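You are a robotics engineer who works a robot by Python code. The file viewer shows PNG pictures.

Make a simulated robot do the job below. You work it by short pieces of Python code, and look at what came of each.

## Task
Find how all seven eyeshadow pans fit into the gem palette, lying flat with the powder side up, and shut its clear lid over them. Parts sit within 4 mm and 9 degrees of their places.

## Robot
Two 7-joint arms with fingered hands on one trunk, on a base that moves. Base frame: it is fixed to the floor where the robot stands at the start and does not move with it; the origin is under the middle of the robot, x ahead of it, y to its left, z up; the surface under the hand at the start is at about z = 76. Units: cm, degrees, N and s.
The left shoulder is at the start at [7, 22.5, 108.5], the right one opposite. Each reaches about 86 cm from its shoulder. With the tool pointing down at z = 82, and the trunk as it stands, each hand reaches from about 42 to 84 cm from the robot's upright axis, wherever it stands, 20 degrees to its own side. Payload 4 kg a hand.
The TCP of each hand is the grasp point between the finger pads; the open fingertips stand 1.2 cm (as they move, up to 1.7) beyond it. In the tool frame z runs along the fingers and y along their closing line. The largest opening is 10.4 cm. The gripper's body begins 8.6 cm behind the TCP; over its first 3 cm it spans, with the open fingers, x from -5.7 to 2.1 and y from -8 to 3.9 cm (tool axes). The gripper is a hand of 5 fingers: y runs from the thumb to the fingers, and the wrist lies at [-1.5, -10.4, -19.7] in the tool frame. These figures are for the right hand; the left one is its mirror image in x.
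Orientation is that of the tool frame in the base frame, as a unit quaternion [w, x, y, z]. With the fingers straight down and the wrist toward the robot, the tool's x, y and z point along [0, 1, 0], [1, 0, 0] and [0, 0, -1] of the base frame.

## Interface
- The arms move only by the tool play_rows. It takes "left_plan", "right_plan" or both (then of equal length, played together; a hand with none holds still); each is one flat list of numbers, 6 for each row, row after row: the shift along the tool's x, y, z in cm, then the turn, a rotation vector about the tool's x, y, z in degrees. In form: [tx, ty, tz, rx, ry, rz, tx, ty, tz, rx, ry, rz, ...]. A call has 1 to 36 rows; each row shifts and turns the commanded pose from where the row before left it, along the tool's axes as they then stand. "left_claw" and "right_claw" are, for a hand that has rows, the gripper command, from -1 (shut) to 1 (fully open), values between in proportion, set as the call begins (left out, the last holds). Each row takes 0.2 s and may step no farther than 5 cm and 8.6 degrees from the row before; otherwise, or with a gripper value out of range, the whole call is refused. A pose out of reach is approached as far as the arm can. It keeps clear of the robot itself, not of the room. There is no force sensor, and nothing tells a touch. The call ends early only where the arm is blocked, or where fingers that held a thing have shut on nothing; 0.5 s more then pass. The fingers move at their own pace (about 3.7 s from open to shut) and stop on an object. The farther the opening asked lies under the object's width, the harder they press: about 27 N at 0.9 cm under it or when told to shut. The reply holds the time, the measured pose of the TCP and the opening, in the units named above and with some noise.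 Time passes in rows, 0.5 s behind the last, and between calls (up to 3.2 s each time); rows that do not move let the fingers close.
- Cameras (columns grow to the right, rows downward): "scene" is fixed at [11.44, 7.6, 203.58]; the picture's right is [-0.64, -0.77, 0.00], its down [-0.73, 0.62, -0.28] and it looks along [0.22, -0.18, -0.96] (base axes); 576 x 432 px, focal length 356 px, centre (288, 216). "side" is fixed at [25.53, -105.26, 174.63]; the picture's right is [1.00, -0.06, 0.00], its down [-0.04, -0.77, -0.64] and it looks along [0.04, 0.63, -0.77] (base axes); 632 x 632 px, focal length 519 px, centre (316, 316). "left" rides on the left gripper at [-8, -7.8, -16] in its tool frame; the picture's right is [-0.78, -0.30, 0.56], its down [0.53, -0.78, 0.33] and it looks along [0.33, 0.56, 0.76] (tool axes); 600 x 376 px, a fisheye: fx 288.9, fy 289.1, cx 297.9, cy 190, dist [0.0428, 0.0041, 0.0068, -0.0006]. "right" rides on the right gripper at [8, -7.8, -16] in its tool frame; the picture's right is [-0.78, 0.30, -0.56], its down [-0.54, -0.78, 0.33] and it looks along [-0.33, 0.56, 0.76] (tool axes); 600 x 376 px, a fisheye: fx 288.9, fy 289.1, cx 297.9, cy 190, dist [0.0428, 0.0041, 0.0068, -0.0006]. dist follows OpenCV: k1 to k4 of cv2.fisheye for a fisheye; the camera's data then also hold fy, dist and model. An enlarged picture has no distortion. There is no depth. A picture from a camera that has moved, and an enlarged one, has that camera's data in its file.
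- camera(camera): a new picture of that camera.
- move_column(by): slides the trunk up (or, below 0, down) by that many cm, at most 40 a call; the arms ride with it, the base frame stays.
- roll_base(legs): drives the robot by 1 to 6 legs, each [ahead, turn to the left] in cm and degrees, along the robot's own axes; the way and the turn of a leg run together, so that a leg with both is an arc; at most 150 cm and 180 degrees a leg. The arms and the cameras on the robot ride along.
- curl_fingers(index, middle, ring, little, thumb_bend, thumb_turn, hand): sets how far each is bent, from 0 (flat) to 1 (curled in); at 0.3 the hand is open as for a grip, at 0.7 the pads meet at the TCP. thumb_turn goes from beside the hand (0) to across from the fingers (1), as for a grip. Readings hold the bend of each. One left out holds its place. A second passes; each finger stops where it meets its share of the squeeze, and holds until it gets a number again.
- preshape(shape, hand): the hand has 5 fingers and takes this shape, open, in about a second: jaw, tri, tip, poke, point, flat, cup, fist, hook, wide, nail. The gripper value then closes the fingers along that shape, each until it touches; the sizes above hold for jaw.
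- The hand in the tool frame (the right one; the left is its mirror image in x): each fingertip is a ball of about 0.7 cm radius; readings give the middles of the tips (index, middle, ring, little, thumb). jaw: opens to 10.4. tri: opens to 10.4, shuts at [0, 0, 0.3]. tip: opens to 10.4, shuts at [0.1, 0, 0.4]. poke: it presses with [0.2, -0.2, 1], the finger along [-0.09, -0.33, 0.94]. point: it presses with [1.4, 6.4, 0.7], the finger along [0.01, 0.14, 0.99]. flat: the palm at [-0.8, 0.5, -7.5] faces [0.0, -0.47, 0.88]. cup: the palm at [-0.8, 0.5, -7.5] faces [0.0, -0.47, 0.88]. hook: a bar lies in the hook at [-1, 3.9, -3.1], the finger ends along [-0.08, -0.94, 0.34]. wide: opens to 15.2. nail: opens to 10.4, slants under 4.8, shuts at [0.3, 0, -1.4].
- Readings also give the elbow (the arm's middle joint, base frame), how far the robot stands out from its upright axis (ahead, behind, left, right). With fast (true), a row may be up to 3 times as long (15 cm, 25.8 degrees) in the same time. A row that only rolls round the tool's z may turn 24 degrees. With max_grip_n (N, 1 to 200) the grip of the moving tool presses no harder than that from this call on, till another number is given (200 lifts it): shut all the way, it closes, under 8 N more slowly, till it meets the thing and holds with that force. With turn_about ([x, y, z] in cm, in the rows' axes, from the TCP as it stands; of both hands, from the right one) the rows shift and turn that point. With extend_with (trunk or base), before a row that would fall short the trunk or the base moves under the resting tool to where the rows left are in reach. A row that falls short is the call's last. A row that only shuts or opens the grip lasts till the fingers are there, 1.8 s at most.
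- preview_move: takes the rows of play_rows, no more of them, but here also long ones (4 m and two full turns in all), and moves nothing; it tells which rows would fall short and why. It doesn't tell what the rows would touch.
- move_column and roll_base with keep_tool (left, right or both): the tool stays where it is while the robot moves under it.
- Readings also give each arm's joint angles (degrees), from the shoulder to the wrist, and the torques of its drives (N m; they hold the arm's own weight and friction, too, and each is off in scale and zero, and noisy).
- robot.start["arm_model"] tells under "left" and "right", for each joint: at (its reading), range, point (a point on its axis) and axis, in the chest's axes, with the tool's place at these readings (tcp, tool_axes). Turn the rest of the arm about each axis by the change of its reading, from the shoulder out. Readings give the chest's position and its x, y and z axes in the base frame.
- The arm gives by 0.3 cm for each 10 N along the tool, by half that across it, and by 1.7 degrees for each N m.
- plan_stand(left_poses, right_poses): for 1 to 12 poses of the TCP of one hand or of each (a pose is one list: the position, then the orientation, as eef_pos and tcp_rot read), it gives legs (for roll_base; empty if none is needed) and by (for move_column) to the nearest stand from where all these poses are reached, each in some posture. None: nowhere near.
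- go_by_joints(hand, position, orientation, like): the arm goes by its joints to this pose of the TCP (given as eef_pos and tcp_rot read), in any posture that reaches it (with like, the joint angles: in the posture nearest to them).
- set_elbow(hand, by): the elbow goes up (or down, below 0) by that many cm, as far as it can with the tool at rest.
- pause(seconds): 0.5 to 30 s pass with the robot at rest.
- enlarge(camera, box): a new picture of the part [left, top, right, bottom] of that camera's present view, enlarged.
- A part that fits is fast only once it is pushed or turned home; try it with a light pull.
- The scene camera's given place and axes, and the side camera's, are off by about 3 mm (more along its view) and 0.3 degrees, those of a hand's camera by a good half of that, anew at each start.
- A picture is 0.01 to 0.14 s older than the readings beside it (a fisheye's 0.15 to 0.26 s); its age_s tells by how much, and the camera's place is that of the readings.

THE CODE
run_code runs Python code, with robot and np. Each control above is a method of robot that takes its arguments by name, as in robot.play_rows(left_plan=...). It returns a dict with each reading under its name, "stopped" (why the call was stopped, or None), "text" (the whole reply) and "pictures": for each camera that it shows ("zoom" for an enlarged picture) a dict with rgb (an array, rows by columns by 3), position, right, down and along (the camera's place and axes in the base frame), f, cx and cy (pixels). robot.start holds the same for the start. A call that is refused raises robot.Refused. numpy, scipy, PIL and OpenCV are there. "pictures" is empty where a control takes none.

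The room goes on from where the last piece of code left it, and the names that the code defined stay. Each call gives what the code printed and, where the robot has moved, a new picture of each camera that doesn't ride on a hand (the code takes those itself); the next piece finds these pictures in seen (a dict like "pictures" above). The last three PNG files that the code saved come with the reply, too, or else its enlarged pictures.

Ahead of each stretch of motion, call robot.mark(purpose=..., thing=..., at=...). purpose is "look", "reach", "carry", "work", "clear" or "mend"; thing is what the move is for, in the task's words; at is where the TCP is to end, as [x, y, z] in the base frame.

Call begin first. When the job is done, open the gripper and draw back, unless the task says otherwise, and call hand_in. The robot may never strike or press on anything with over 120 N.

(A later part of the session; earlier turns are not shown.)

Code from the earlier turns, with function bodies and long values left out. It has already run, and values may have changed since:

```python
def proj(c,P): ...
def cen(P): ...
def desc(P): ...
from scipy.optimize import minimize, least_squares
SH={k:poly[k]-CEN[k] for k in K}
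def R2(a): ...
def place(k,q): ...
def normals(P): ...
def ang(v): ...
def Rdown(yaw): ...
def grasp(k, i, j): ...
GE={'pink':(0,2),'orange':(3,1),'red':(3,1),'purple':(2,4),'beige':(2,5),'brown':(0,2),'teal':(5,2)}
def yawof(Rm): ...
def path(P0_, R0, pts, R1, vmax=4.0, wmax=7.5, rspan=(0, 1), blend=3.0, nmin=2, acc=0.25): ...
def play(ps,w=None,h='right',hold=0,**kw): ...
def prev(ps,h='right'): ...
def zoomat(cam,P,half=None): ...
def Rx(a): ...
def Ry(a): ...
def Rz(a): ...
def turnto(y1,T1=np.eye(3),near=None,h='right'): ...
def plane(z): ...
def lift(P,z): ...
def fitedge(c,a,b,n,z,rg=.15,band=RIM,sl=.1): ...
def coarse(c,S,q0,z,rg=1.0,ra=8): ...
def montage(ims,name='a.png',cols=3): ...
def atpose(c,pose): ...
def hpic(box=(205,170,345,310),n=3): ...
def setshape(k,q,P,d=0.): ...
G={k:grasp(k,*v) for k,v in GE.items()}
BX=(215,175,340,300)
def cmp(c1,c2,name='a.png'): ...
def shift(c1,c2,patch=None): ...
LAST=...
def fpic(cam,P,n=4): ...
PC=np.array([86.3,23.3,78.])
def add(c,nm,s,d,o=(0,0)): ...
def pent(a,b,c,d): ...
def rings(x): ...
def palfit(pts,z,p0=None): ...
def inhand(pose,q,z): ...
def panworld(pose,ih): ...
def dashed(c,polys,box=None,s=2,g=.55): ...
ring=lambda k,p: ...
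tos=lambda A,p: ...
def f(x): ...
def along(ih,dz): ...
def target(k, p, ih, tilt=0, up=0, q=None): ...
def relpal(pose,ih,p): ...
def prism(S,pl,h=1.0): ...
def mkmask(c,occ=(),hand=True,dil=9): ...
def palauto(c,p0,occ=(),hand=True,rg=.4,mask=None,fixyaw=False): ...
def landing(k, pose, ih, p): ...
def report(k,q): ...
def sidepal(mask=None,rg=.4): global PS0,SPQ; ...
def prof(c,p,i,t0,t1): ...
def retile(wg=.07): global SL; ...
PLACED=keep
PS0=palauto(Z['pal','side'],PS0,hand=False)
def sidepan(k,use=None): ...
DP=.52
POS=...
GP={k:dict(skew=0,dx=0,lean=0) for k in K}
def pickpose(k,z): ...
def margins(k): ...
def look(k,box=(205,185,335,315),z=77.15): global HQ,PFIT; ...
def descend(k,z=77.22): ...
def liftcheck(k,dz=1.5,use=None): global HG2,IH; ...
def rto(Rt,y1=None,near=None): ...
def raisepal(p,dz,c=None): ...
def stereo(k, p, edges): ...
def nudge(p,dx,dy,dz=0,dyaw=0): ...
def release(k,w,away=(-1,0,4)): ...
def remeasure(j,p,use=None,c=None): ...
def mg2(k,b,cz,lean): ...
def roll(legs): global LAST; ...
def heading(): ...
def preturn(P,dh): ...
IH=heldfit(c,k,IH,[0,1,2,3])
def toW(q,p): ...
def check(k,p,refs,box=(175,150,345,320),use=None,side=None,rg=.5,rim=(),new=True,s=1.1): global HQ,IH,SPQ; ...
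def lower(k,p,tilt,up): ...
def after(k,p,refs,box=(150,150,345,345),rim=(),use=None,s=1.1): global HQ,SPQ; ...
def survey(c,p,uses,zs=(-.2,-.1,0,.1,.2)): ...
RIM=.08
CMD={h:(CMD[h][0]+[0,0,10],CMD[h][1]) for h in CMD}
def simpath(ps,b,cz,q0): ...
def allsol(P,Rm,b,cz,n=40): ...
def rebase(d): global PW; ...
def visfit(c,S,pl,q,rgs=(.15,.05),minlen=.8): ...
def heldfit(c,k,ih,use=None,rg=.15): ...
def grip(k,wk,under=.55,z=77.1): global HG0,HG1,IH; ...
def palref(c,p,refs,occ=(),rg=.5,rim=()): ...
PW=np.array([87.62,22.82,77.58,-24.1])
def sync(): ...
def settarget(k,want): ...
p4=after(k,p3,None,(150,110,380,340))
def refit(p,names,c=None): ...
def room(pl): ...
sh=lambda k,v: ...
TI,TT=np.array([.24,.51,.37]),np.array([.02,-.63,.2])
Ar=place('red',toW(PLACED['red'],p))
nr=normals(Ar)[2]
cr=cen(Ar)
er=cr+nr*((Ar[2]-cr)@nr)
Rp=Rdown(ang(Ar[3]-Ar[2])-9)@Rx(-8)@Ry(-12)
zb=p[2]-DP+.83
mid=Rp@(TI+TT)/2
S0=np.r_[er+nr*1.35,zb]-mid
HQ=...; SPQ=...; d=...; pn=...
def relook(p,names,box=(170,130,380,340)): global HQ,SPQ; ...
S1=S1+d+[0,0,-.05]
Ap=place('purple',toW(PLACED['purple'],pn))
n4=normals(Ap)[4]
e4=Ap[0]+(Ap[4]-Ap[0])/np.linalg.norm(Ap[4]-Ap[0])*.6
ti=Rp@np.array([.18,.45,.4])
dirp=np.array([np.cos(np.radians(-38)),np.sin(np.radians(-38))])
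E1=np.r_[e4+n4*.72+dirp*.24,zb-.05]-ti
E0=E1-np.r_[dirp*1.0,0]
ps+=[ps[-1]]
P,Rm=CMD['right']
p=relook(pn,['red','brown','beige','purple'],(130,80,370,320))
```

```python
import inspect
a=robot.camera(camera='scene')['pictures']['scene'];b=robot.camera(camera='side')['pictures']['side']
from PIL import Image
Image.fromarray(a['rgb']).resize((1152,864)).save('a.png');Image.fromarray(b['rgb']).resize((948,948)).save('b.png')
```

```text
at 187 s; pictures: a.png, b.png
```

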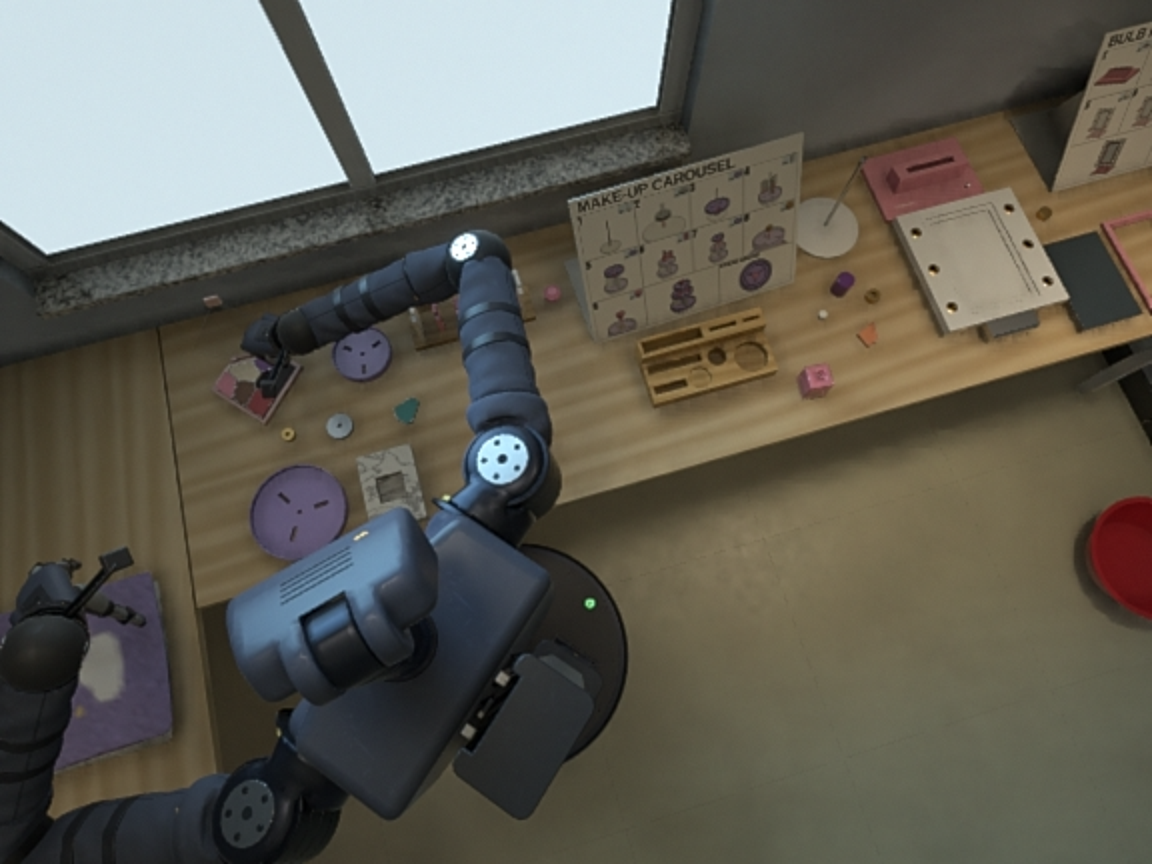

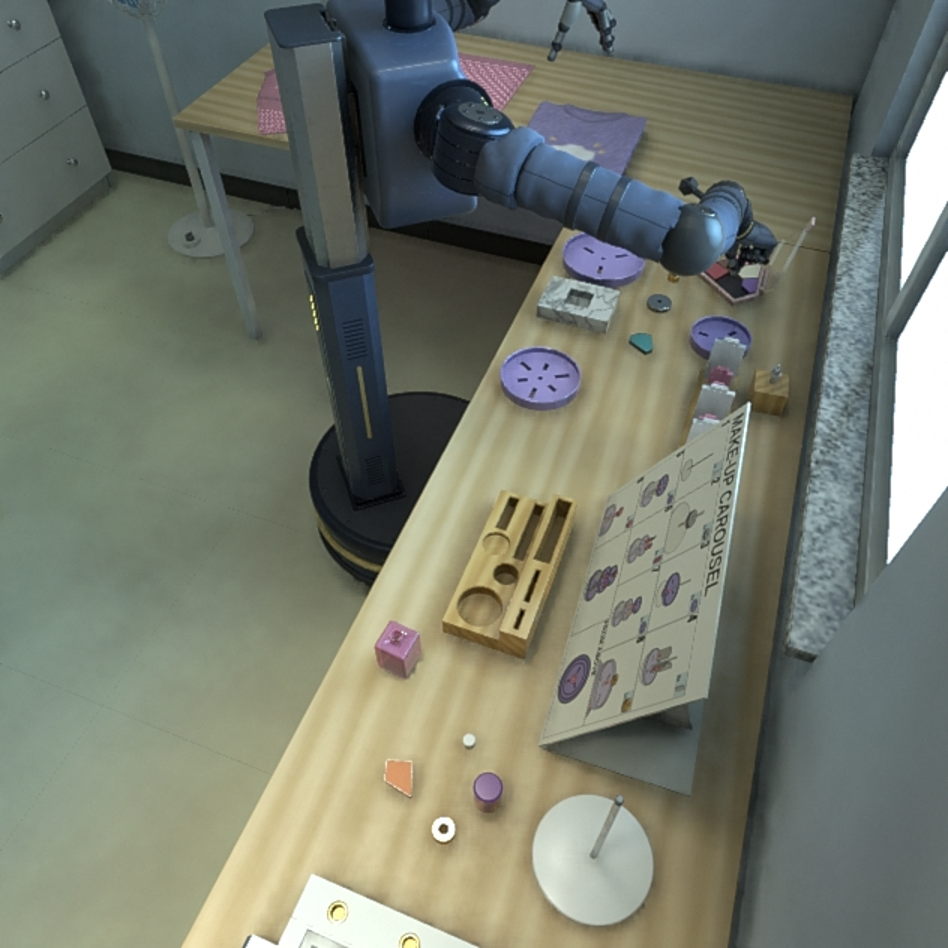

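```python
PLACED['beige']=PLACED['beige']-np.array([-0.04,-0.1,2.42])
old={k:v.copy() for k,v in PLACED.items()}
c=hpic((170,130,380,340));
u=proj(robot.camera(camera='right')['pictures']['right'],lift(place('beige',toW(PLACED['beige'],p)),78.1)) if False else None
im=dashed(c,[lift(place(j,toW(PLACED[j],p)),p[2]+1-DP) for j in PLACED]+[ring('it',p)],None,1.6);im.save('a.png')
print(room(PLACED))
k='teal'
print(SH[k].round(2),G[k],desc(SH[k]))
for dx in (-.6,-.4,-.2,0,.2,.4,.6):
  for sk in (-6,0,6):
    GP[k].update(dx=dx,skew=sk);print(dx,sk,end=' ');margins(k)
GP[k].update(dx=0,skew=0)
n=normals(SH[k]);print([round(ang(x)) for x in n])
import matplotlib
```

```text
0.063
[[-2.    1.66]
 [-2.44  0.49]
 [ 0.08 -2.97]
 [ 1.56 -2.25]
 [ 1.94  1.68]
 [-0.19  2.39]] {'yaw': np.float64(114.00780622149271), 'mid': array([ 0.08425969, -0.18918098]), 'w': np.float64(4.997245702338586), 'half': np.float64(2.1597278256840187), 'pi': (0.8, 1.15), 'pj': (1.13, 0.51)} (array([1.25, 4.29, 1.65, 3.95, 2.24, 1.96]), array([132.3, 123.4,  99.9, 121.7, 102.8, 139.8]))
-0.6 -6 teal contacts [[0.1, 2.06, 3.14], [1.39, 0.26, 3.05]]
-0.6 0 teal contacts [[0.23, 1.73, 3.07], [1.71, 0.07, 3.08]]
-0.6 6 teal contacts [[0.55, 1.41, 3.04], [2.04, 0.39, 3.15]]
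-0.4 -6 teal contacts [[0.1, 1.86, 3.13], [1.19, 0.46, 3.08]]
-0.4 0 teal contacts [[0.43, 1.53, 3.08], [1.51, 0.13, 3.09]]
-0.4 6 teal contacts [[0.75, 1.21, 3.07], [1.84, 0.19, 3.14]]
-0.2 -6 teal contacts [[0.3, 1.66, 3.11], [0.99, 0.66, 3.1]]
-0.2 0 teal contacts [[0.63, 1.33, 3.09], [1.31, 0.33, 3.1]]
-0.2 6 teal contacts [[0.95, 1.01, 3.09], [1.64, 0.01, 3.12]]
0 -6 teal contacts [[0.5, 1.46, 3.1], [0.78, 0.86, 3.13]]
0 0 teal contacts [[0.83, 1.13, 3.09], [1.11, 0.53, 3.1]]
0 6 teal contacts [[1.15, 0.8, 3.12], [1.44, 0.21, 3.11]]
0.2 -6 teal contacts [[0.7, 1.26, 3.09], [0.58, 1.06, 3.16]]
0.2 0 teal contacts [[1.03, 0.93, 3.1], [0.91, 0.73, 3.11]]
0.2 6 teal contacts [[1.36, 0.6, 3.15], [1.24, 0.41, 3.1]]
0.4 -6 teal contacts [[0.9, 1.06, 3.07], [0.38, 1.27, 3.19]]
0.4 0 teal contacts [[1.23, 0.73, 3.11], [0.71, 0.93, 3.12]]
0.4 6 teal contacts [[1.56, 0.4, 3.18], [1.04, 0.61, 3.08]]
0.6 -6 teal contacts [[1.1, 0.86, 3.06], [0.18, 1.47, 3.22]]
0.6 0 teal contacts [[1.43, 0.53, 3.12], [0.51, 1.14, 3.13]]
0.6 6 teal contacts [[1.76, 0.2, 3.21], [0.84, 0.81, 3.07]]
[160, -144, -64, -6, 72, 112]
Traceback (most recent call last):
  File "code83", line 15, in <module>
    import matplotlib
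ModuleNotFoundError: No module named 'matplotlib'
at 187 s; pictures: a.png
```

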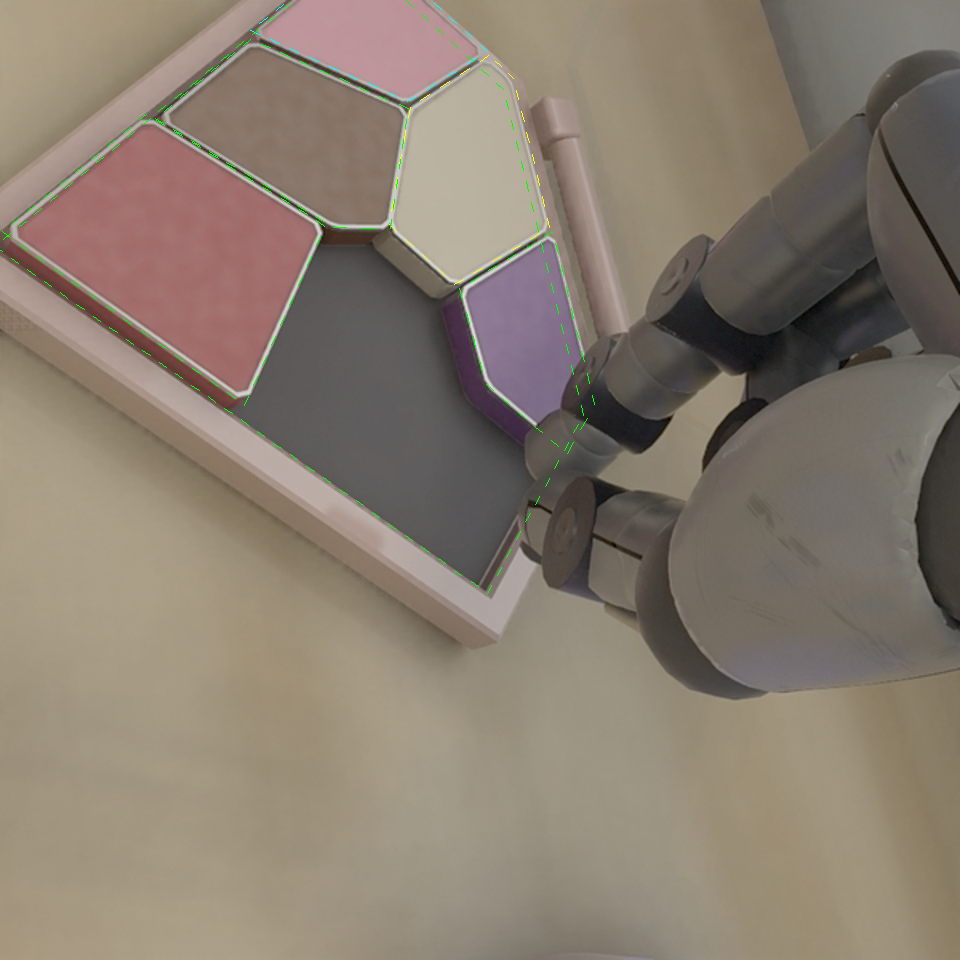

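```python
HQ=hpic((165,125,320,280),4);p=palref(HQ,p,None,(),.3);print(p)
refit(p,['red','brown','beige','purple'])
print(room(PLACED))
dashed(HQ,[lift(place(j,toW(PLACED[j],p)),p[2]+1-DP) for j in PLACED]+[ring('it',p)],None,1.6).save('a.png')
k='teal';GP[k].update(dx=.2,skew=0,lean=0);wk=margins(k)
Pg,yw,T=pickpose(k,80.3);print(Pg,yw,wk)
P,Rm=CMD['right'];ps=path(P,Rm,[P+[-3,-2,1.5],Pg+[1,1,3],Pg],turnto(yw,T),vmax=3,wmax=7,rspan=(.05,.9))
prev(ps);print(simpath(ps,(18.9,20.1,16.4),118,LAST['right_joints'] if 'right_joints' in LAST else [78,48,-101,94,46,-41,55]));print(LAST.keys())
```

```text
pal [ 87.56  22.46  77.63 -24.11] shift [ 0.01 -0.01  0.02] score 1.74 1048
pal [ 87.56  22.46  77.63 -24.1 ] shift [0.   0.   0.01] score 1.75 1052
[ 87.56200519  22.46280769  77.63       -24.10186091]
red [-0.01  0.01  0.03] [(0, -0.0), (1, -0.03), (2, -0.0), (3, -0.02)]
brown [-0.01  0.01 -0.08] [(0, -0.01), (1, -0.02), (2, -0.01), (3, -0.01), (4, -0.01)]
beige [-0.04 -0.06  1.66] [(0, -0.01), (1, -0.01), (2, 0.03), (3, -0.02), (4, 0.0), (5, 0.03)]
purple [-0.02  0.01  0.  ] [(0, -0.0), (2, 0.02), (3, 0.0), (4, 0.01)]
0.066
teal contacts [[1.03, 0.93, 3.1], [0.91, 0.73, 3.11]]
[64.09920444  4.63031612 80.3       ] 113.50780622149271 5.01
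18 every row is in reach
([49, 47, 45, 44, 42, 41, 40, 40, 40, 39, 39, 39, 39, 38, 39, 39, 39, 39], array([ 27.,  67., -46., 105., 103., -68., -77.]))
dict_keys(['stopped', 'text', 'time', 'left_eef_pos', 'left_tcp_rot', 'left_grip_width', 'left_shape', 'left_bend', 'left_fingertips', 'left_joint angles', 'left_joint torques', 'left_elbow', 'right_eef_pos', 'right_tcp_rot', 'right_grip_width', 'right_shape', 'right_bend', 'right_fingertips', 'right_joint angles', 'right_joint torques', 'right_elbow', "right joints allow a turn about the tool's z of", 'trunk travel left (down, up)', 'robot x, y, heading', 'stands out', 'chest position', 'chest axes', 'pictures'])
at 187 s; pictures: scene, side, a.png
```

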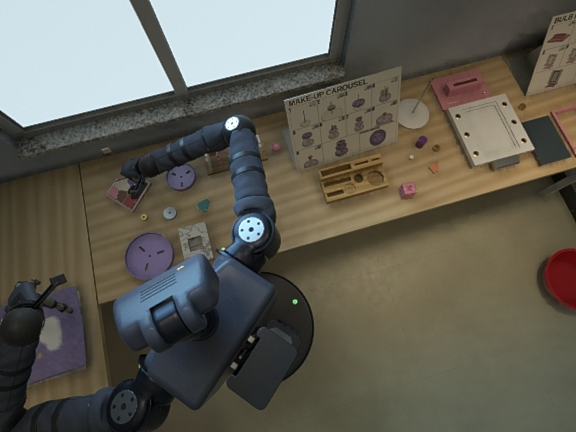

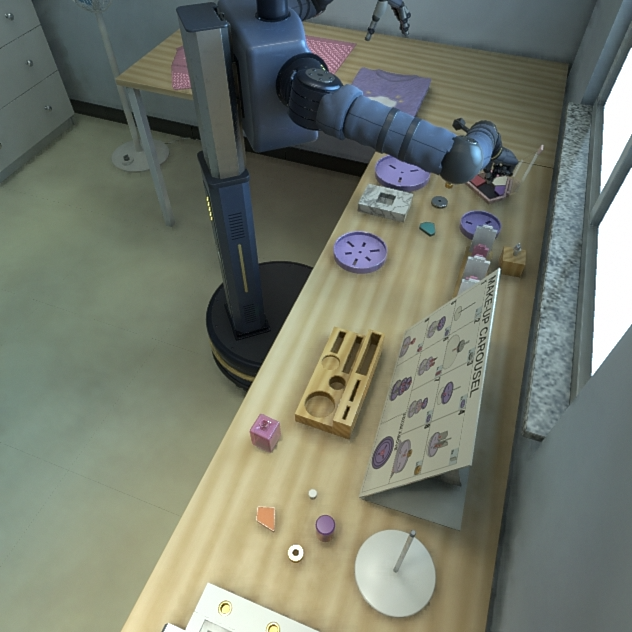

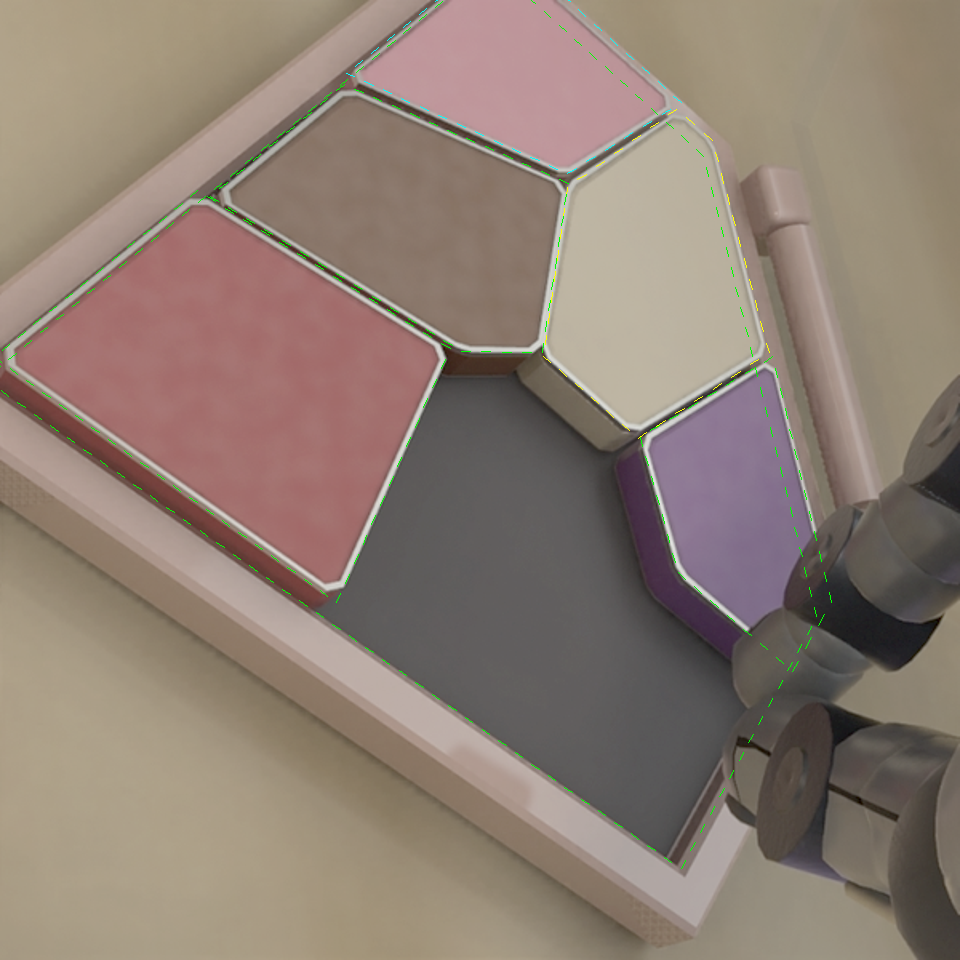

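```python
c1=zoomat('scene',[70,-3,80],60);c2=zoomat('side',[70,-3,80],65)
Pg,yw,T=pickpose('teal',77.18);Rm=Rdown(yw)@T
body=np.array([[-5.7,-8,-11.6],[2.1,-8,-11.6],[2.1,3.9,-8.6],[-5.7,3.9,-8.6]])@Rm.T+Pg
print(body.round(1), (Rm@[-1.5,-10.4,-19.7]+Pg).round(1))
montage([dashed(c2,[body],None,1.2),dashed(c1,[body],None,1.2)],cols=2)
print(c1['rgb'].shape,c2['rgb'].shape)
```

```text
[[72.6 -0.6 88.7]
 [65.4 -3.7 88.7]
 [60.7  7.3 85.8]
 [67.8 10.4 85.8]] [69.7 -4.6 96.7]
(432, 576, 3) (632, 632, 3)
at 187 s; pictures: a.png
```

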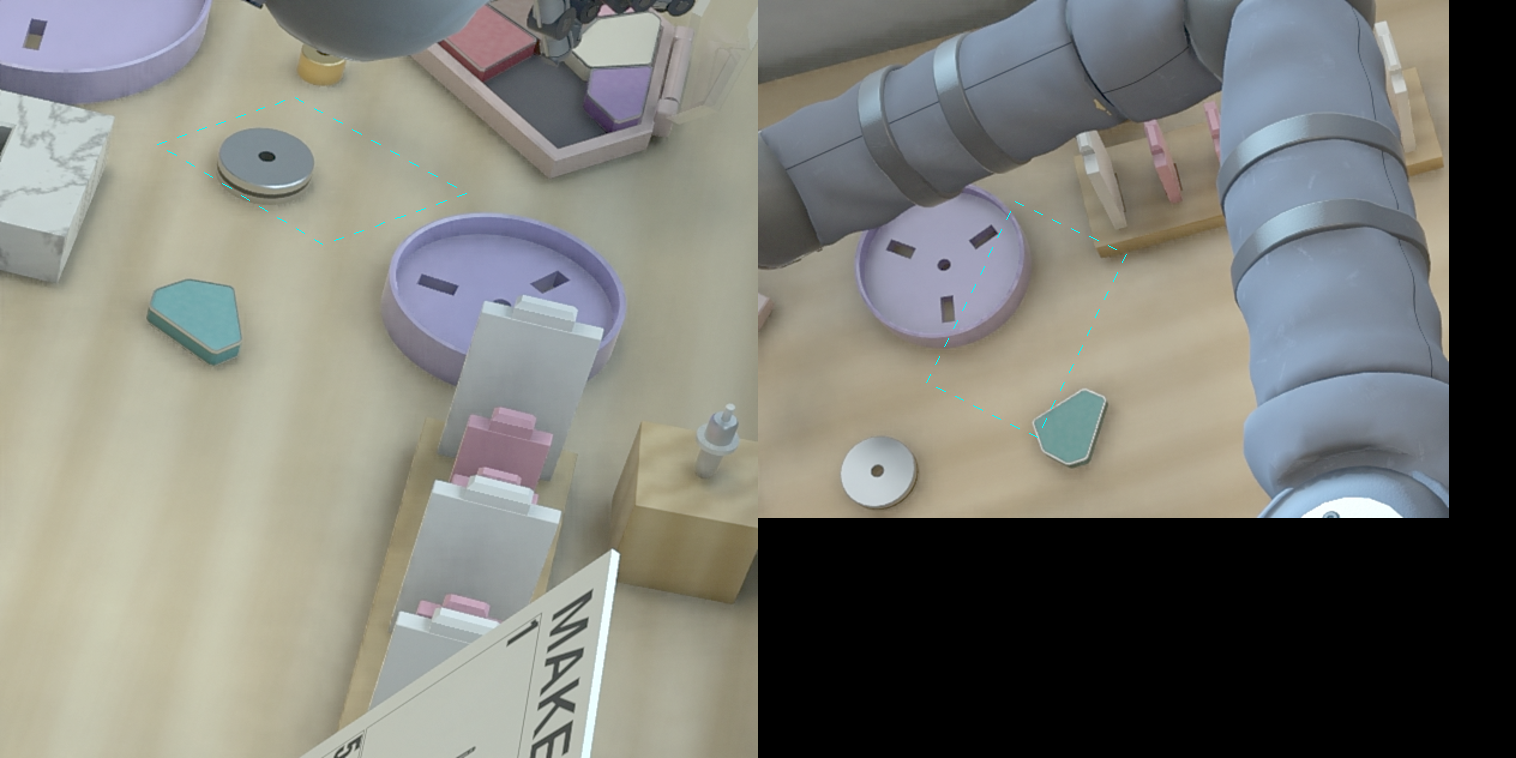

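```python
k='teal';wk=margins(k);Pg,yw,T=pickpose(k,80.3)
robot.mark(purpose='reach',thing='teal eyeshadow pan',at=[float(Pg[0]),float(Pg[1]),77.2])
P,Rm=CMD['right'];ps=path(P,Rm,[P+[-4,-1,1.5],Pg+[1,2.5,3],Pg],turnto(yw,T),vmax=3,wmax=7,rspan=(.05,.9))
play(ps,w=wk+1.2);sync();look(k)
```

```text
teal contacts [[1.03, 0.93, 3.1], [0.91, 0.73, 3.11]]
t 190.6 stop None pos [64.18  4.69 80.22] err [ 0.08  0.06 -0.08] yaw 113.5 roterr [0.48 0.05 0.03] w 6.39
  tips [0.04, 3.92, 0.45] [0.0, -3.88, 0.34] q [76.1, 71.1, -106.6, 104.3, 121.2, -50.5, -85.4] tau [10.24, 2.29, 5.33, 1.81, 0.46, 0.15, -0.01] elbow [52.09, -25.26, 114.37] base [18.91, 20.09, 16.4] chest [18.78, 20.06, 117.81]
sync [ 0.08  0.06 -0.08] [ 0.07 -0.07 -0.1 ]
teal [64.06  4.48 -0.26] res 0.013 q [2.3 2.3 2.3 2.2 1.8 1.7] area 15.59 [1.29 4.27 1.65 3.94 2.25 1.92] [133.3 121.9 100.5 121.5 102.6 140.3]
model 15.6 [1.25 4.29 1.65 3.95 2.24 1.96] [132.3 123.4  99.9 121.7 102.8 139.8]
at 191 s; pictures: scene, side, a.png
```

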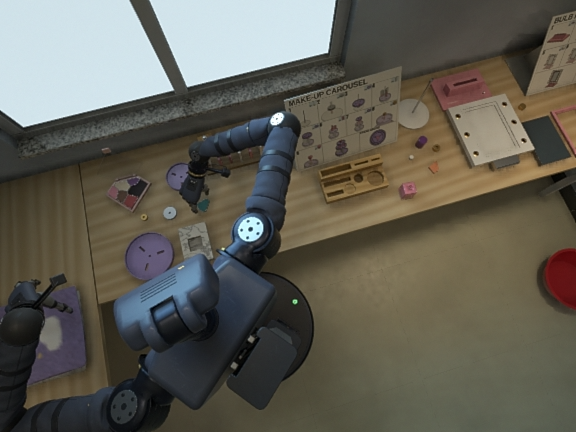

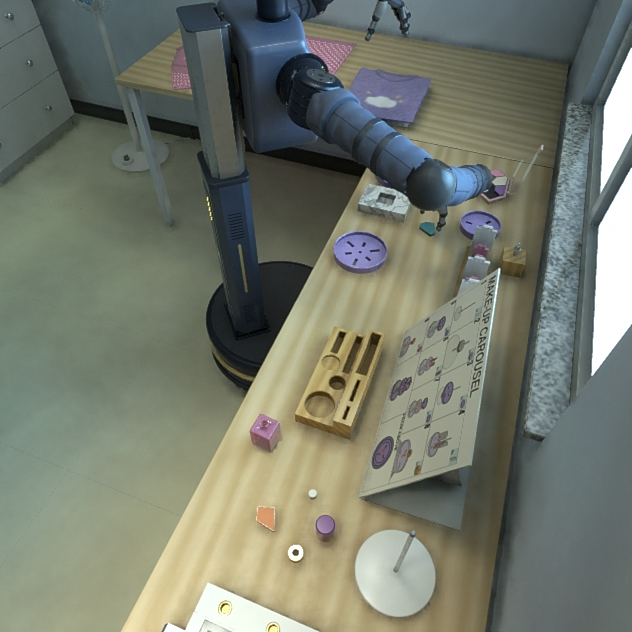

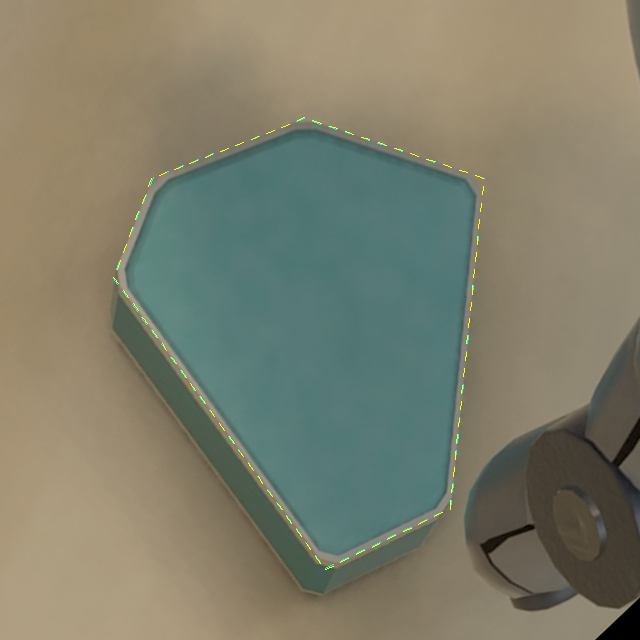

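```python
setshape(k,POS[k],PFIT,.01);G[k]=grasp(k,*GE[k]);print(G[k]);wk=margins(k)
descend(k,77.18);grip(k,wk,.55)
retile();settarget(k,{'wall0':.06,'red':.07,'brown':.07,'beige':.09,'purple':.09})
Pt,Rt=target(k,p,IH,-4.5,2.0);print(Pt,yawof(Rt))
robot.mark(purpose='carry',thing='teal eyeshadow pan',at=[float(x) for x in target(k,p,IH,-4.5,.68)[0]])
liftcheck(k)
montage([dashed(HG1,[lift(SH[k],panworld(HG1['pose'],IH))],None,1.),dashed(HG2,[lift(SH[k],panworld(HG2['pose'],IH))],None,1.)],cols=2)
```

```text
{'yaw': np.float64(113.76361709814459), 'mid': array([ 0.08233708, -0.18700467]), 'w': np.float64(5.007147512101257), 'half': np.float64(2.15972782568385), 'pi': (0.79, 1.14), 'pj': (1.13, 0.54)}
teal contacts [[1.01, 0.92, 3.11], [0.9, 0.76, 3.12]]
t 192.2 stop None pos [63.9   4.5  77.32] err [-0.06  0.28  0.14] yaw 113.7 roterr [0.37 0.03 0.14] w 6.39
  tips [0.04, 3.92, 0.45] [0.0, -3.88, 0.34] q [71.9, 69.5, -106.6, 101.3, 121.8, -47.9, -89.0] tau [10.14, 2.05, 5.33, 1.14, 0.55, 0.03, -0.06] elbow [52.85, -24.93, 113.07] base [18.91, 20.09, 16.4] chest [18.78, 20.06, 117.81]
seen off [0.02 0.08 0.18] [(0, 0.0), (1, -0.0), (4, -0.0)]
t 193.8 stop None pos [63.91  4.49 77.35] err [-0.05  0.27  0.17] yaw 113.5 roterr [0.25 0.   0.03] w 4.62
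  tips [-0.02, 2.88, 0.35] [0.03, -3.36, 0.27] q [72.0, 69.5, -106.6, 101.3, 121.6, -47.9, -88.8] tau [9.93, 1.84, 4.53, 1.56, 0.33, 0.15, 0.0] elbow [52.4, -24.8, 113.36] base [18.91, 20.09, 16.4] chest [18.75, 20.07, 117.81]
[0.53, 0.97, 0.99, 1.0, 0.51, 1.0]
[(0, -0.01), (1, 0.04), (4, 0.02)]
gap 0.131 std 0.036
teal off target [0. 0.] 0.0 ['red', 'wall0', 'beige', 'brown', 'purple', 'orange'] [[0.16, 0.15], [0.08, 0.08], [0.06, 0.1], [0.05, 0.03], [0.19, 0.18], [0.14, 0.14]]
[84.72510618 21.31558211 80.37471838] 22.18536584313387
t 195.0 stop None pos [63.94  4.36 78.64] err [-0.02  0.14 -0.04] yaw 113.7 roterr [0.37 0.03 0.14] w 4.62
  tips [-0.02, 2.88, 0.35] [0.03, -3.36, 0.27] q [73.3, 70.8, -105.9, 103.0, 121.1, -49.3, -87.3] tau [10.7, 2.81, 5.48, 1.82, 0.59, -0.04, 0.02] elbow [52.4, -25.25, 113.55] base [18.91, 20.09, 16.4] chest [18.78, 20.06, 117.81]
held [0.006 0.015 0.518] [(0, -0.01), (1, 0.03), (4, 0.01)]
at 195 s; pictures: scene, side, a.png
```

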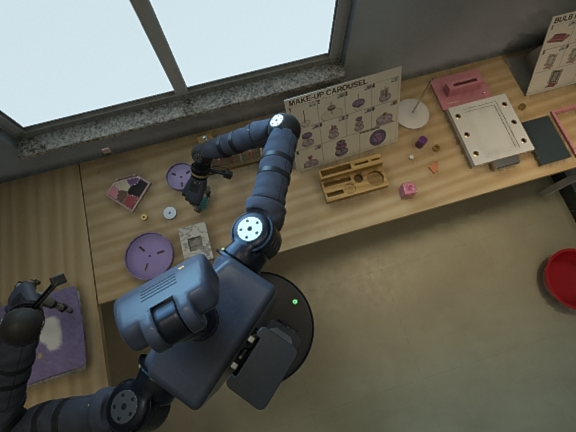

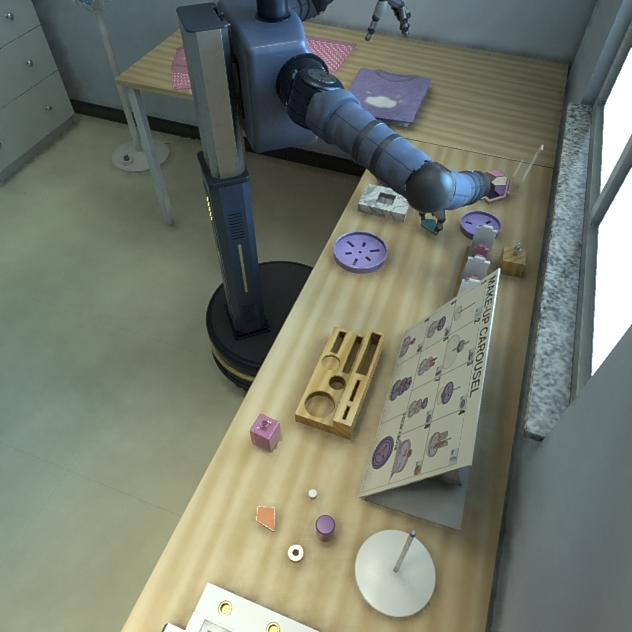

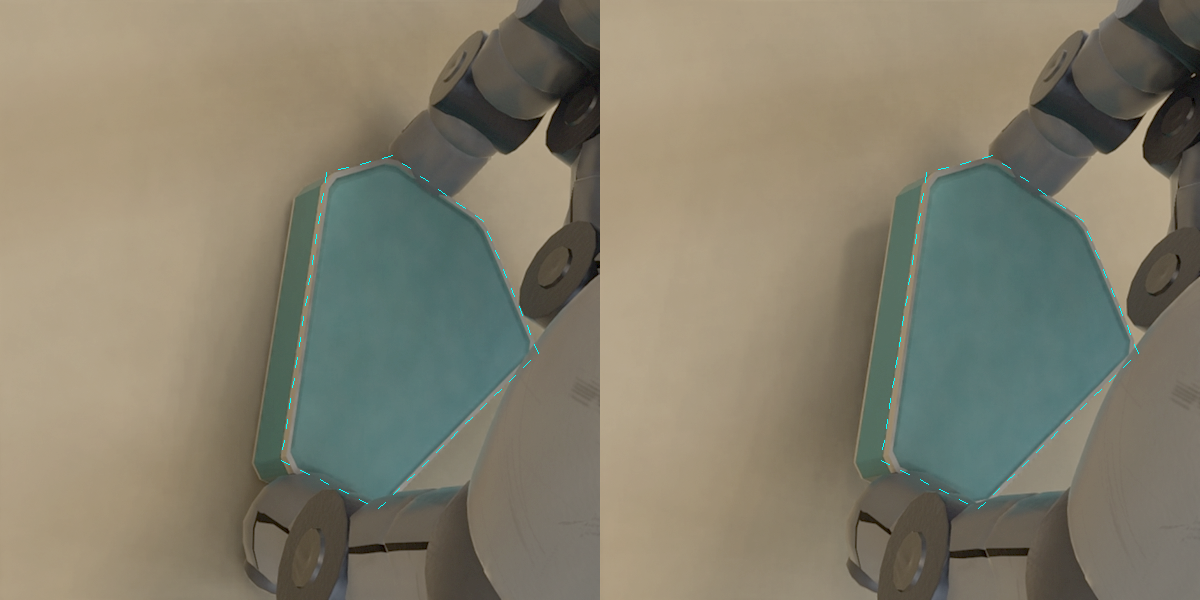

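```python
z=76.98;q=coarse(HG1,SH[k],POS[k],z,.5,2);q,res=visfit(HG1,SH[k],z,q,(.15,.05));print(q,res);IH=inhand(HG1['pose'],q,z)
IH=heldfit(HG2,k,IH,None)
Pt,Rt=target(k,PW,IH,-4.5,2.0);P,Rm=CMD['right']
ps=path(P,Rm,[P+[.3,.3,2.6],np.r_[Pt[:2]-[1,1],81.6],Pt],rto(Rt),vmax=1.8,wmax=5.5,rspan=(.08,.9),blend=2)
if prev(ps):
    play(ps,max_grip_n=4);sync();p=check(k,PW,None,(175,140,365,330),side=[])
```

```text
[64.26321987  4.44210229 -2.0702472 ] [(0, -0.01), (1, 0.04), (4, 0.02)]
held [0.002 0.017 0.802] [(0, -0.01), (1, 0.03), (4, 0.01)]
27 every row is in reach
t 200.9 stop None pos [84.59 21.91 80.51] err [-0.07  0.22  0.07] yaw 22.6 roterr [0.5  0.03 0.29] w 4.47
  tips [-0.02, 2.88, 0.35] [0.03, -3.36, 0.27] q [71.5, 39.5, -96.5, 88.9, 34.3, -47.5, 68.6] tau [16.72, 0.9, 6.39, 1.82, -0.8, 0.36, 0.01] elbow [61.48, -11.05, 109.34] base [18.91, 20.09, 16.4] chest [18.78, 20.01, 117.99]
sync [-0.07  0.22  0.07] [-0.22 -0.03 -0.01]
held [0.014 0.009 1.618] [(0, 0.0), (1, -0.0)]
pal [ 87.59  22.73  77.58 -24.26] shift [-0.03 -0.08 -0.16] score 1.95 704
pal [ 87.59  22.73  77.58 -24.25] shift [-0.    0.    0.01] score 1.93 715
teal off target [-0.15  0.15] 1.8 ['red', 'wall0', 'beige', 'brown', 'purple', 'orange'] [[0.03, -0.11], [0.05, 0.1], [0.09, 0.07], [-0.1, -0.15], [0.35, 0.28], [0.39, 0.26]]
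heights [2.42 2.34 2.02 2.02 2.3  2.41]
at 201 s; pictures: scene, side, a.png
```

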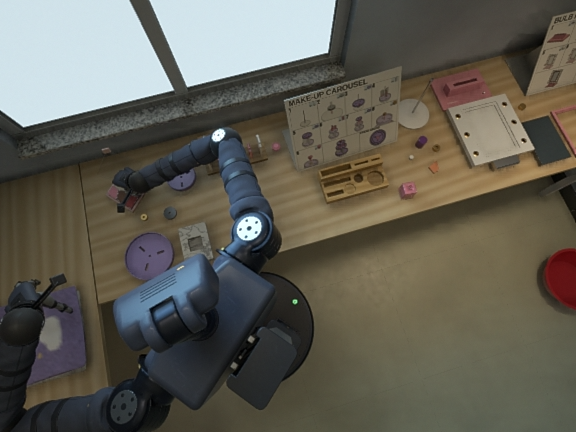

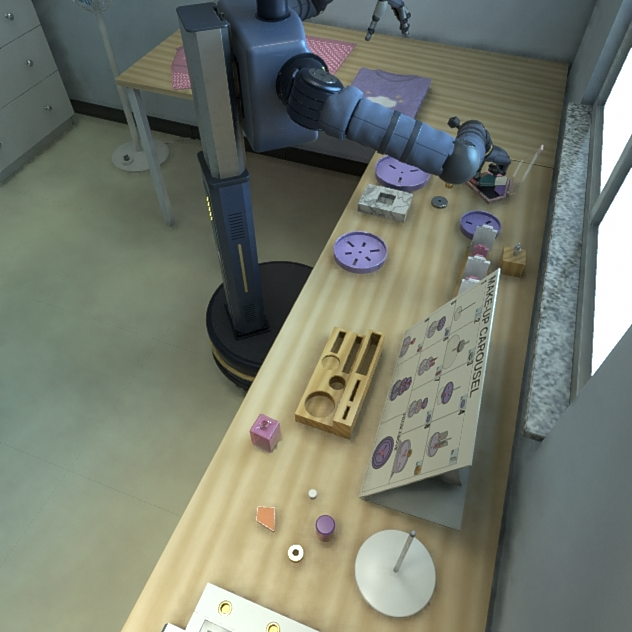

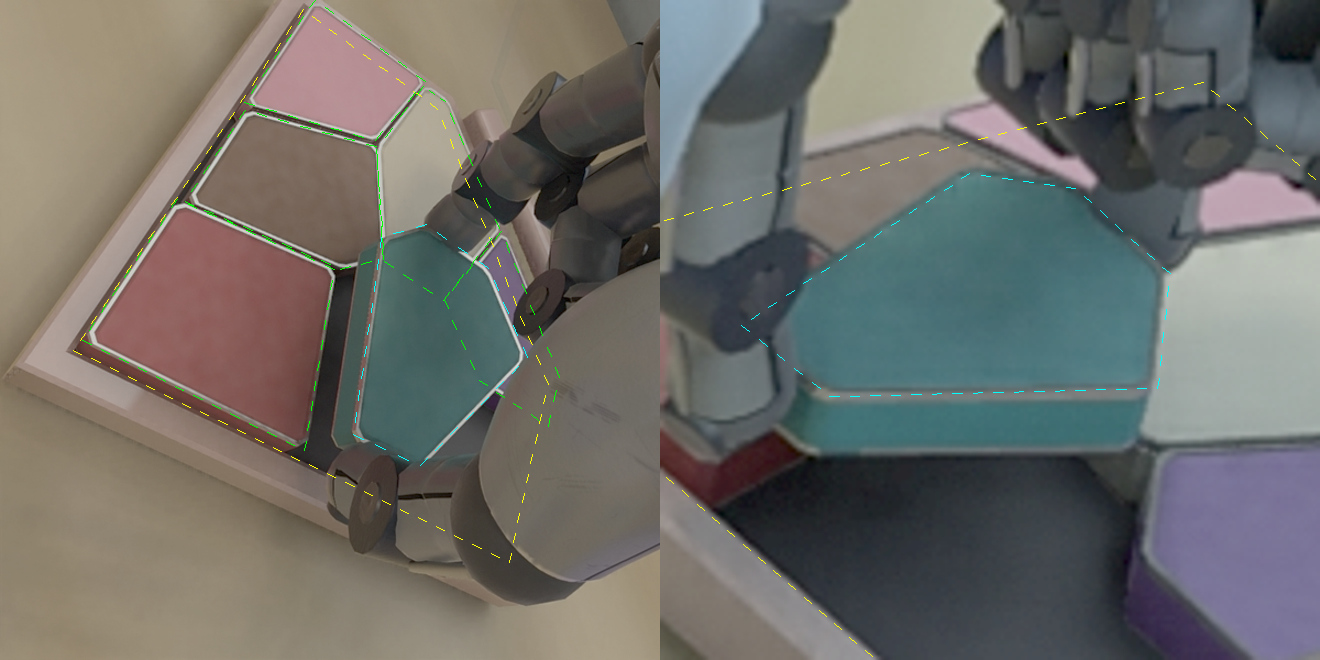

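```python
print(RIM,BX)
HZ=hpic((255,195,345,285),4)
def fitsel(c,k,ih,sel,rgs=(.15,.05),scale=False):
    pl=panworld(c['pose'],ih);S=SH[k];x=np.zeros(4)
    sh=lambda x:(1+x[3]*scale)*S@R2(x[2]).T+x[:2]
    for r_ in rgs:
        A=sh(x);E=[]
        for i,t0,t1 in sel:
            a,b=A[i],A[(i+1)%len(A)];a2,b2,v=fitedge(c,a+(b-a)*t0,a+(b-a)*t1,normals(A)[i],pl,rg=r_,band=RIM,sl=.08);E.append((i,np.array([a2,b2]),v))
        def f(x): B=sh(x);n=normals(B);return np.concatenate([(X-B[i])@n[i] for i,X,v in E])
        o=least_squares(f,x);x=o.x
    print(x.round(3),[(e[0],r.round(2).tolist(),round(e[2],1)) for e,r in zip(E,o.fun.reshape(-1,2))])
    return (ih[0]+ih[1]@[x[0],x[1],0],ih[1]@Rz(x[2]))
TS=[(0,.15,.85),(1,.08,.92),(3,.08,.92),(4,.15,.8),(5,.1,.9),(2,.2,.8)]
fitsel(HZ,k,IH,TS,scale=True);IH2=fitsel(HZ,k,IH,TS)
dashed(HZ,[lift(SH[k],panworld(HZ['pose'],IH2))],None,1.6).save('a.png')
```

```text
0.08 (215, 175, 340, 300)
[-0.039 -0.029  0.435 -0.008] [(0, [-0.0, -0.0], np.float32(2.5)), (1, [0.04, 0.05], np.float32(3.0)), (3, [0.06, 0.04], np.float32(4.8)), (4, [-0.02, 0.02], np.float32(4.7)), (5, [0.03, -0.05], np.float32(1.8)), (2, [-0.05, -0.05], np.float32(1.0))]
[-0.033 -0.045  0.388  0.   ] [(0, [-0.01, -0.01], np.float32(2.5)), (1, [0.02, 0.03], np.float32(3.0)), (3, [0.03, 0.01], np.float32(4.8)), (4, [-0.02, 0.01], np.float32(4.7)), (5, [0.02, -0.04], np.float32(1.8)), (2, [-0.05, -0.02], np.float32(0.8))]
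at 201 s; pictures: a.png
```

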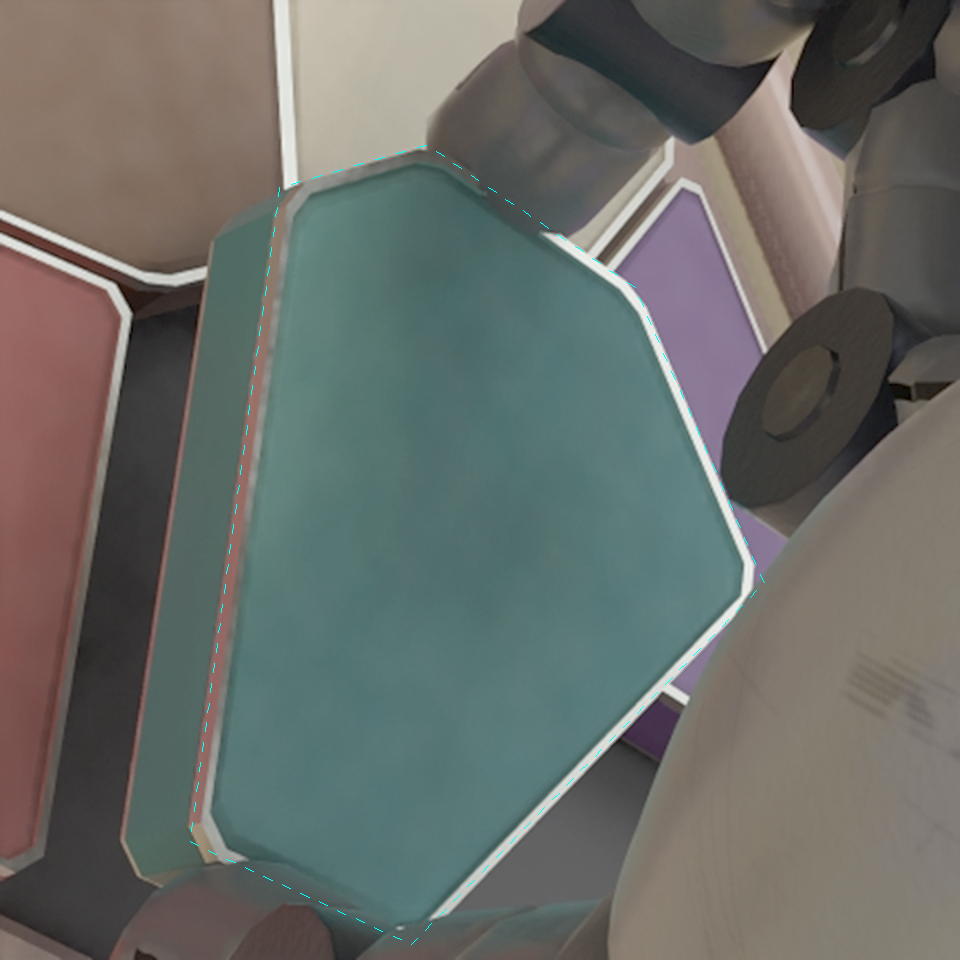

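```python
_heldfit=heldfit
SEL={'teal':TS[:4]}
def heldfit(c,k,ih,use=None,rg=.15):
    return fitsel(c,k,ih,SEL[k],(rg,.05)) if k in SEL else _heldfit(c,k,ih,use,rg)
IH=IH2
p=check(k,p,None,(175,140,365,330),side=[(3,.15,.85),(4,.15,.85),(1,.1,.6)],new=False,rg=.1)
tmp={j:v.copy() for j,v in PLACED.items()};refit(p,['red','pink']);PLACED.update(tmp)
tips=np.array(LAST['right_fingertips']);print(tips)
print([( (np.array(t)-IH[0])@IH[1]).round(2) for t in ([-0.02, 2.88, 0.35],[0.03, -3.36, 0.27])])
```

```text
[ 0.032  0.01  -0.112  0.   ] [(0, [0.01, 0.01], np.float32(2.0)), (1, [-0.03, -0.01], np.float32(2.2)), (3, [0.01, -0.01], np.float32(4.0)), (4, [-0.03, -0.01], np.float32(3.6))]
pal [ 87.59  22.73  77.58 -24.25] shift [-0. -0.  0.] score 1.94 724
pal [ 87.59  22.73  77.58 -24.25] shift [0. 0. 0.] score 1.94 724
teal off target [-0.18  0.14] 2.0 ['red', 'wall0', 'beige', 'brown', 'purple', 'orange'] [[0.02, -0.14], [0.02, 0.07], [0.13, 0.1], [-0.09, -0.15], [0.39, 0.31], [0.4, 0.25]]
heights [2.41 2.34 2.01 2.02 2.29 2.41]
stereo dz [(np.float64(-0.03), np.float64(-19.3)), (np.float64(-0.09), np.float64(-10.6)), (np.float64(-0.08), np.float64(20.8))]
red [0.03 0.   0.09] [(0, 0.01), (1, -0.01), (2, 0.01), (3, -0.01)]
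pink [0.01 0.01 0.58] [(0, 0.01), (1, 0.0), (2, 0.01), (3, 0.0)]
[[-0.02  2.88  0.35]
 [-0.91 -0.33 -5.26]
 [-2.48 -0.64 -5.91]
 [-3.68 -0.82 -6.61]
 [ 0.03 -3.36  0.27]]
[array([-1.43,  2.45, -0.11]), array([ 0.96, -3.32, -0.12])]
at 201 s; pictures: a.png
```

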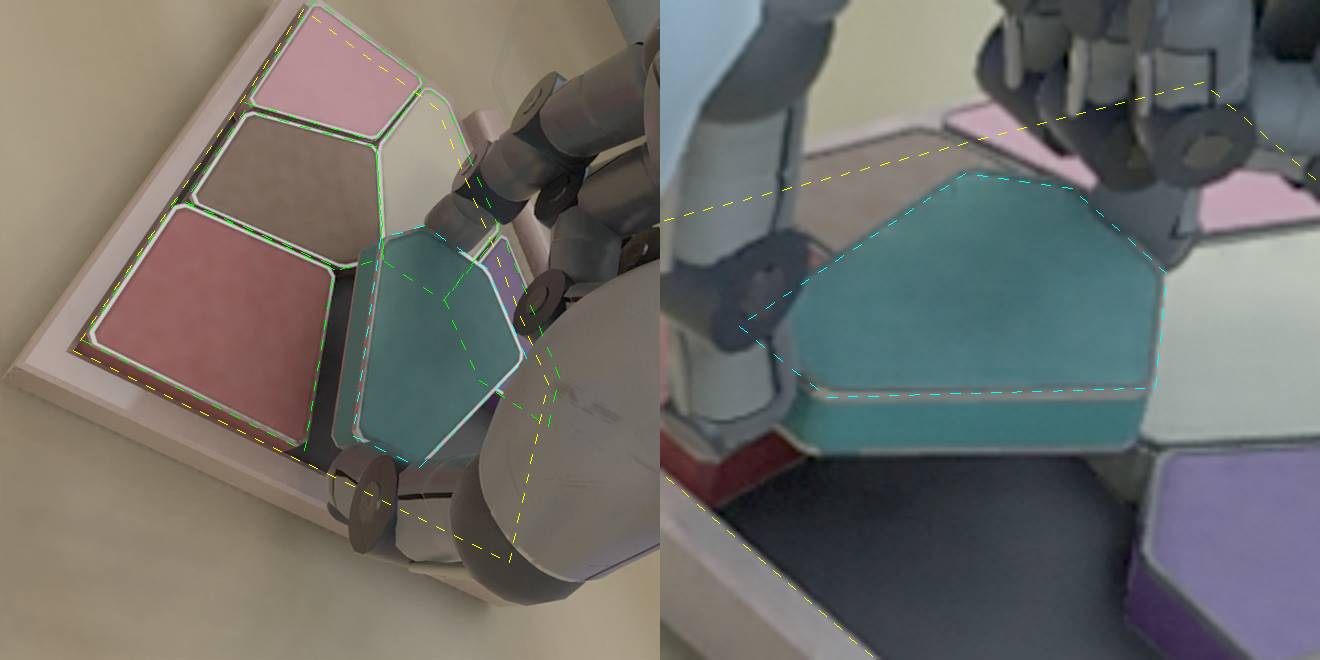

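```python
p=raisepal(p,-.06)
settarget(k,{'wall0':.08,'red':.15,'brown':.07,'beige':.08})
lower(k,p,-4.5,1.12)
TSD=[(3,.15,.85),(4,.15,.85),(1,.1,.6)]
p=check(k,p,None,(180,150,350,320),side=TSD,rg=.3)
```

```text
teal off target [0. 0.] 0.0 ['red', 'wall0', 'beige', 'brown', 'purple', 'orange'] [[0.16, 0.16], [0.07, 0.07], [0.07, 0.11], [0.06, 0.05], [0.19, 0.19], [0.13, 0.13]]
to [84.7  21.61 79.5 ]
t 202.4 stop None pos [84.81 21.84 79.57] err [0.11 0.23 0.07] yaw 20.5 roterr [0.5  0.12 0.3 ] w 4.55
  tips [-0.02, 2.88, 0.35] [0.03, -3.36, 0.27] q [70.1, 38.8, -96.0, 87.8, 32.5, -48.2, 70.7] tau [16.76, 1.27, 6.34, 1.62, -0.7, 0.31, -0.02] elbow [61.54, -10.41, 108.79] base [18.91, 20.09, 16.4] chest [18.78, 20.01, 117.99]
[ 0.028 -0.011  0.046  0.   ] [(0, [0.01, 0.01], np.float32(1.6)), (1, [0.01, 0.02], np.float32(2.1)), (3, [0.03, 0.01], np.float32(4.0)), (4, [-0.01, 0.02], np.float32(3.6))]
pal [ 87.58  22.64  77.52 -24.38] shift [-0.04 -0.07 -0.13] score 1.99 657
pal [ 87.58  22.64  77.52 -24.38] shift [-0. -0.  0.] score 1.98 644
teal off target [0.02 0.06] 0.2 ['red', 'wall0', 'beige', 'brown', 'purple', 'orange'] [[0.16, 0.14], [0.12, 0.12], [0.02, 0.05], [0.0, -0.02], [0.17, 0.16], [0.18, 0.17]]
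heights [1.49 1.42 1.09 1.1  1.37 1.49]
stereo dz [(np.float64(0.01), np.float64(-19.4)), (np.float64(-0.09), np.float64(-12.3)), (np.float64(-0.09), np.float64(21.5))]
at 202 s; pictures: scene, side, a.png
```

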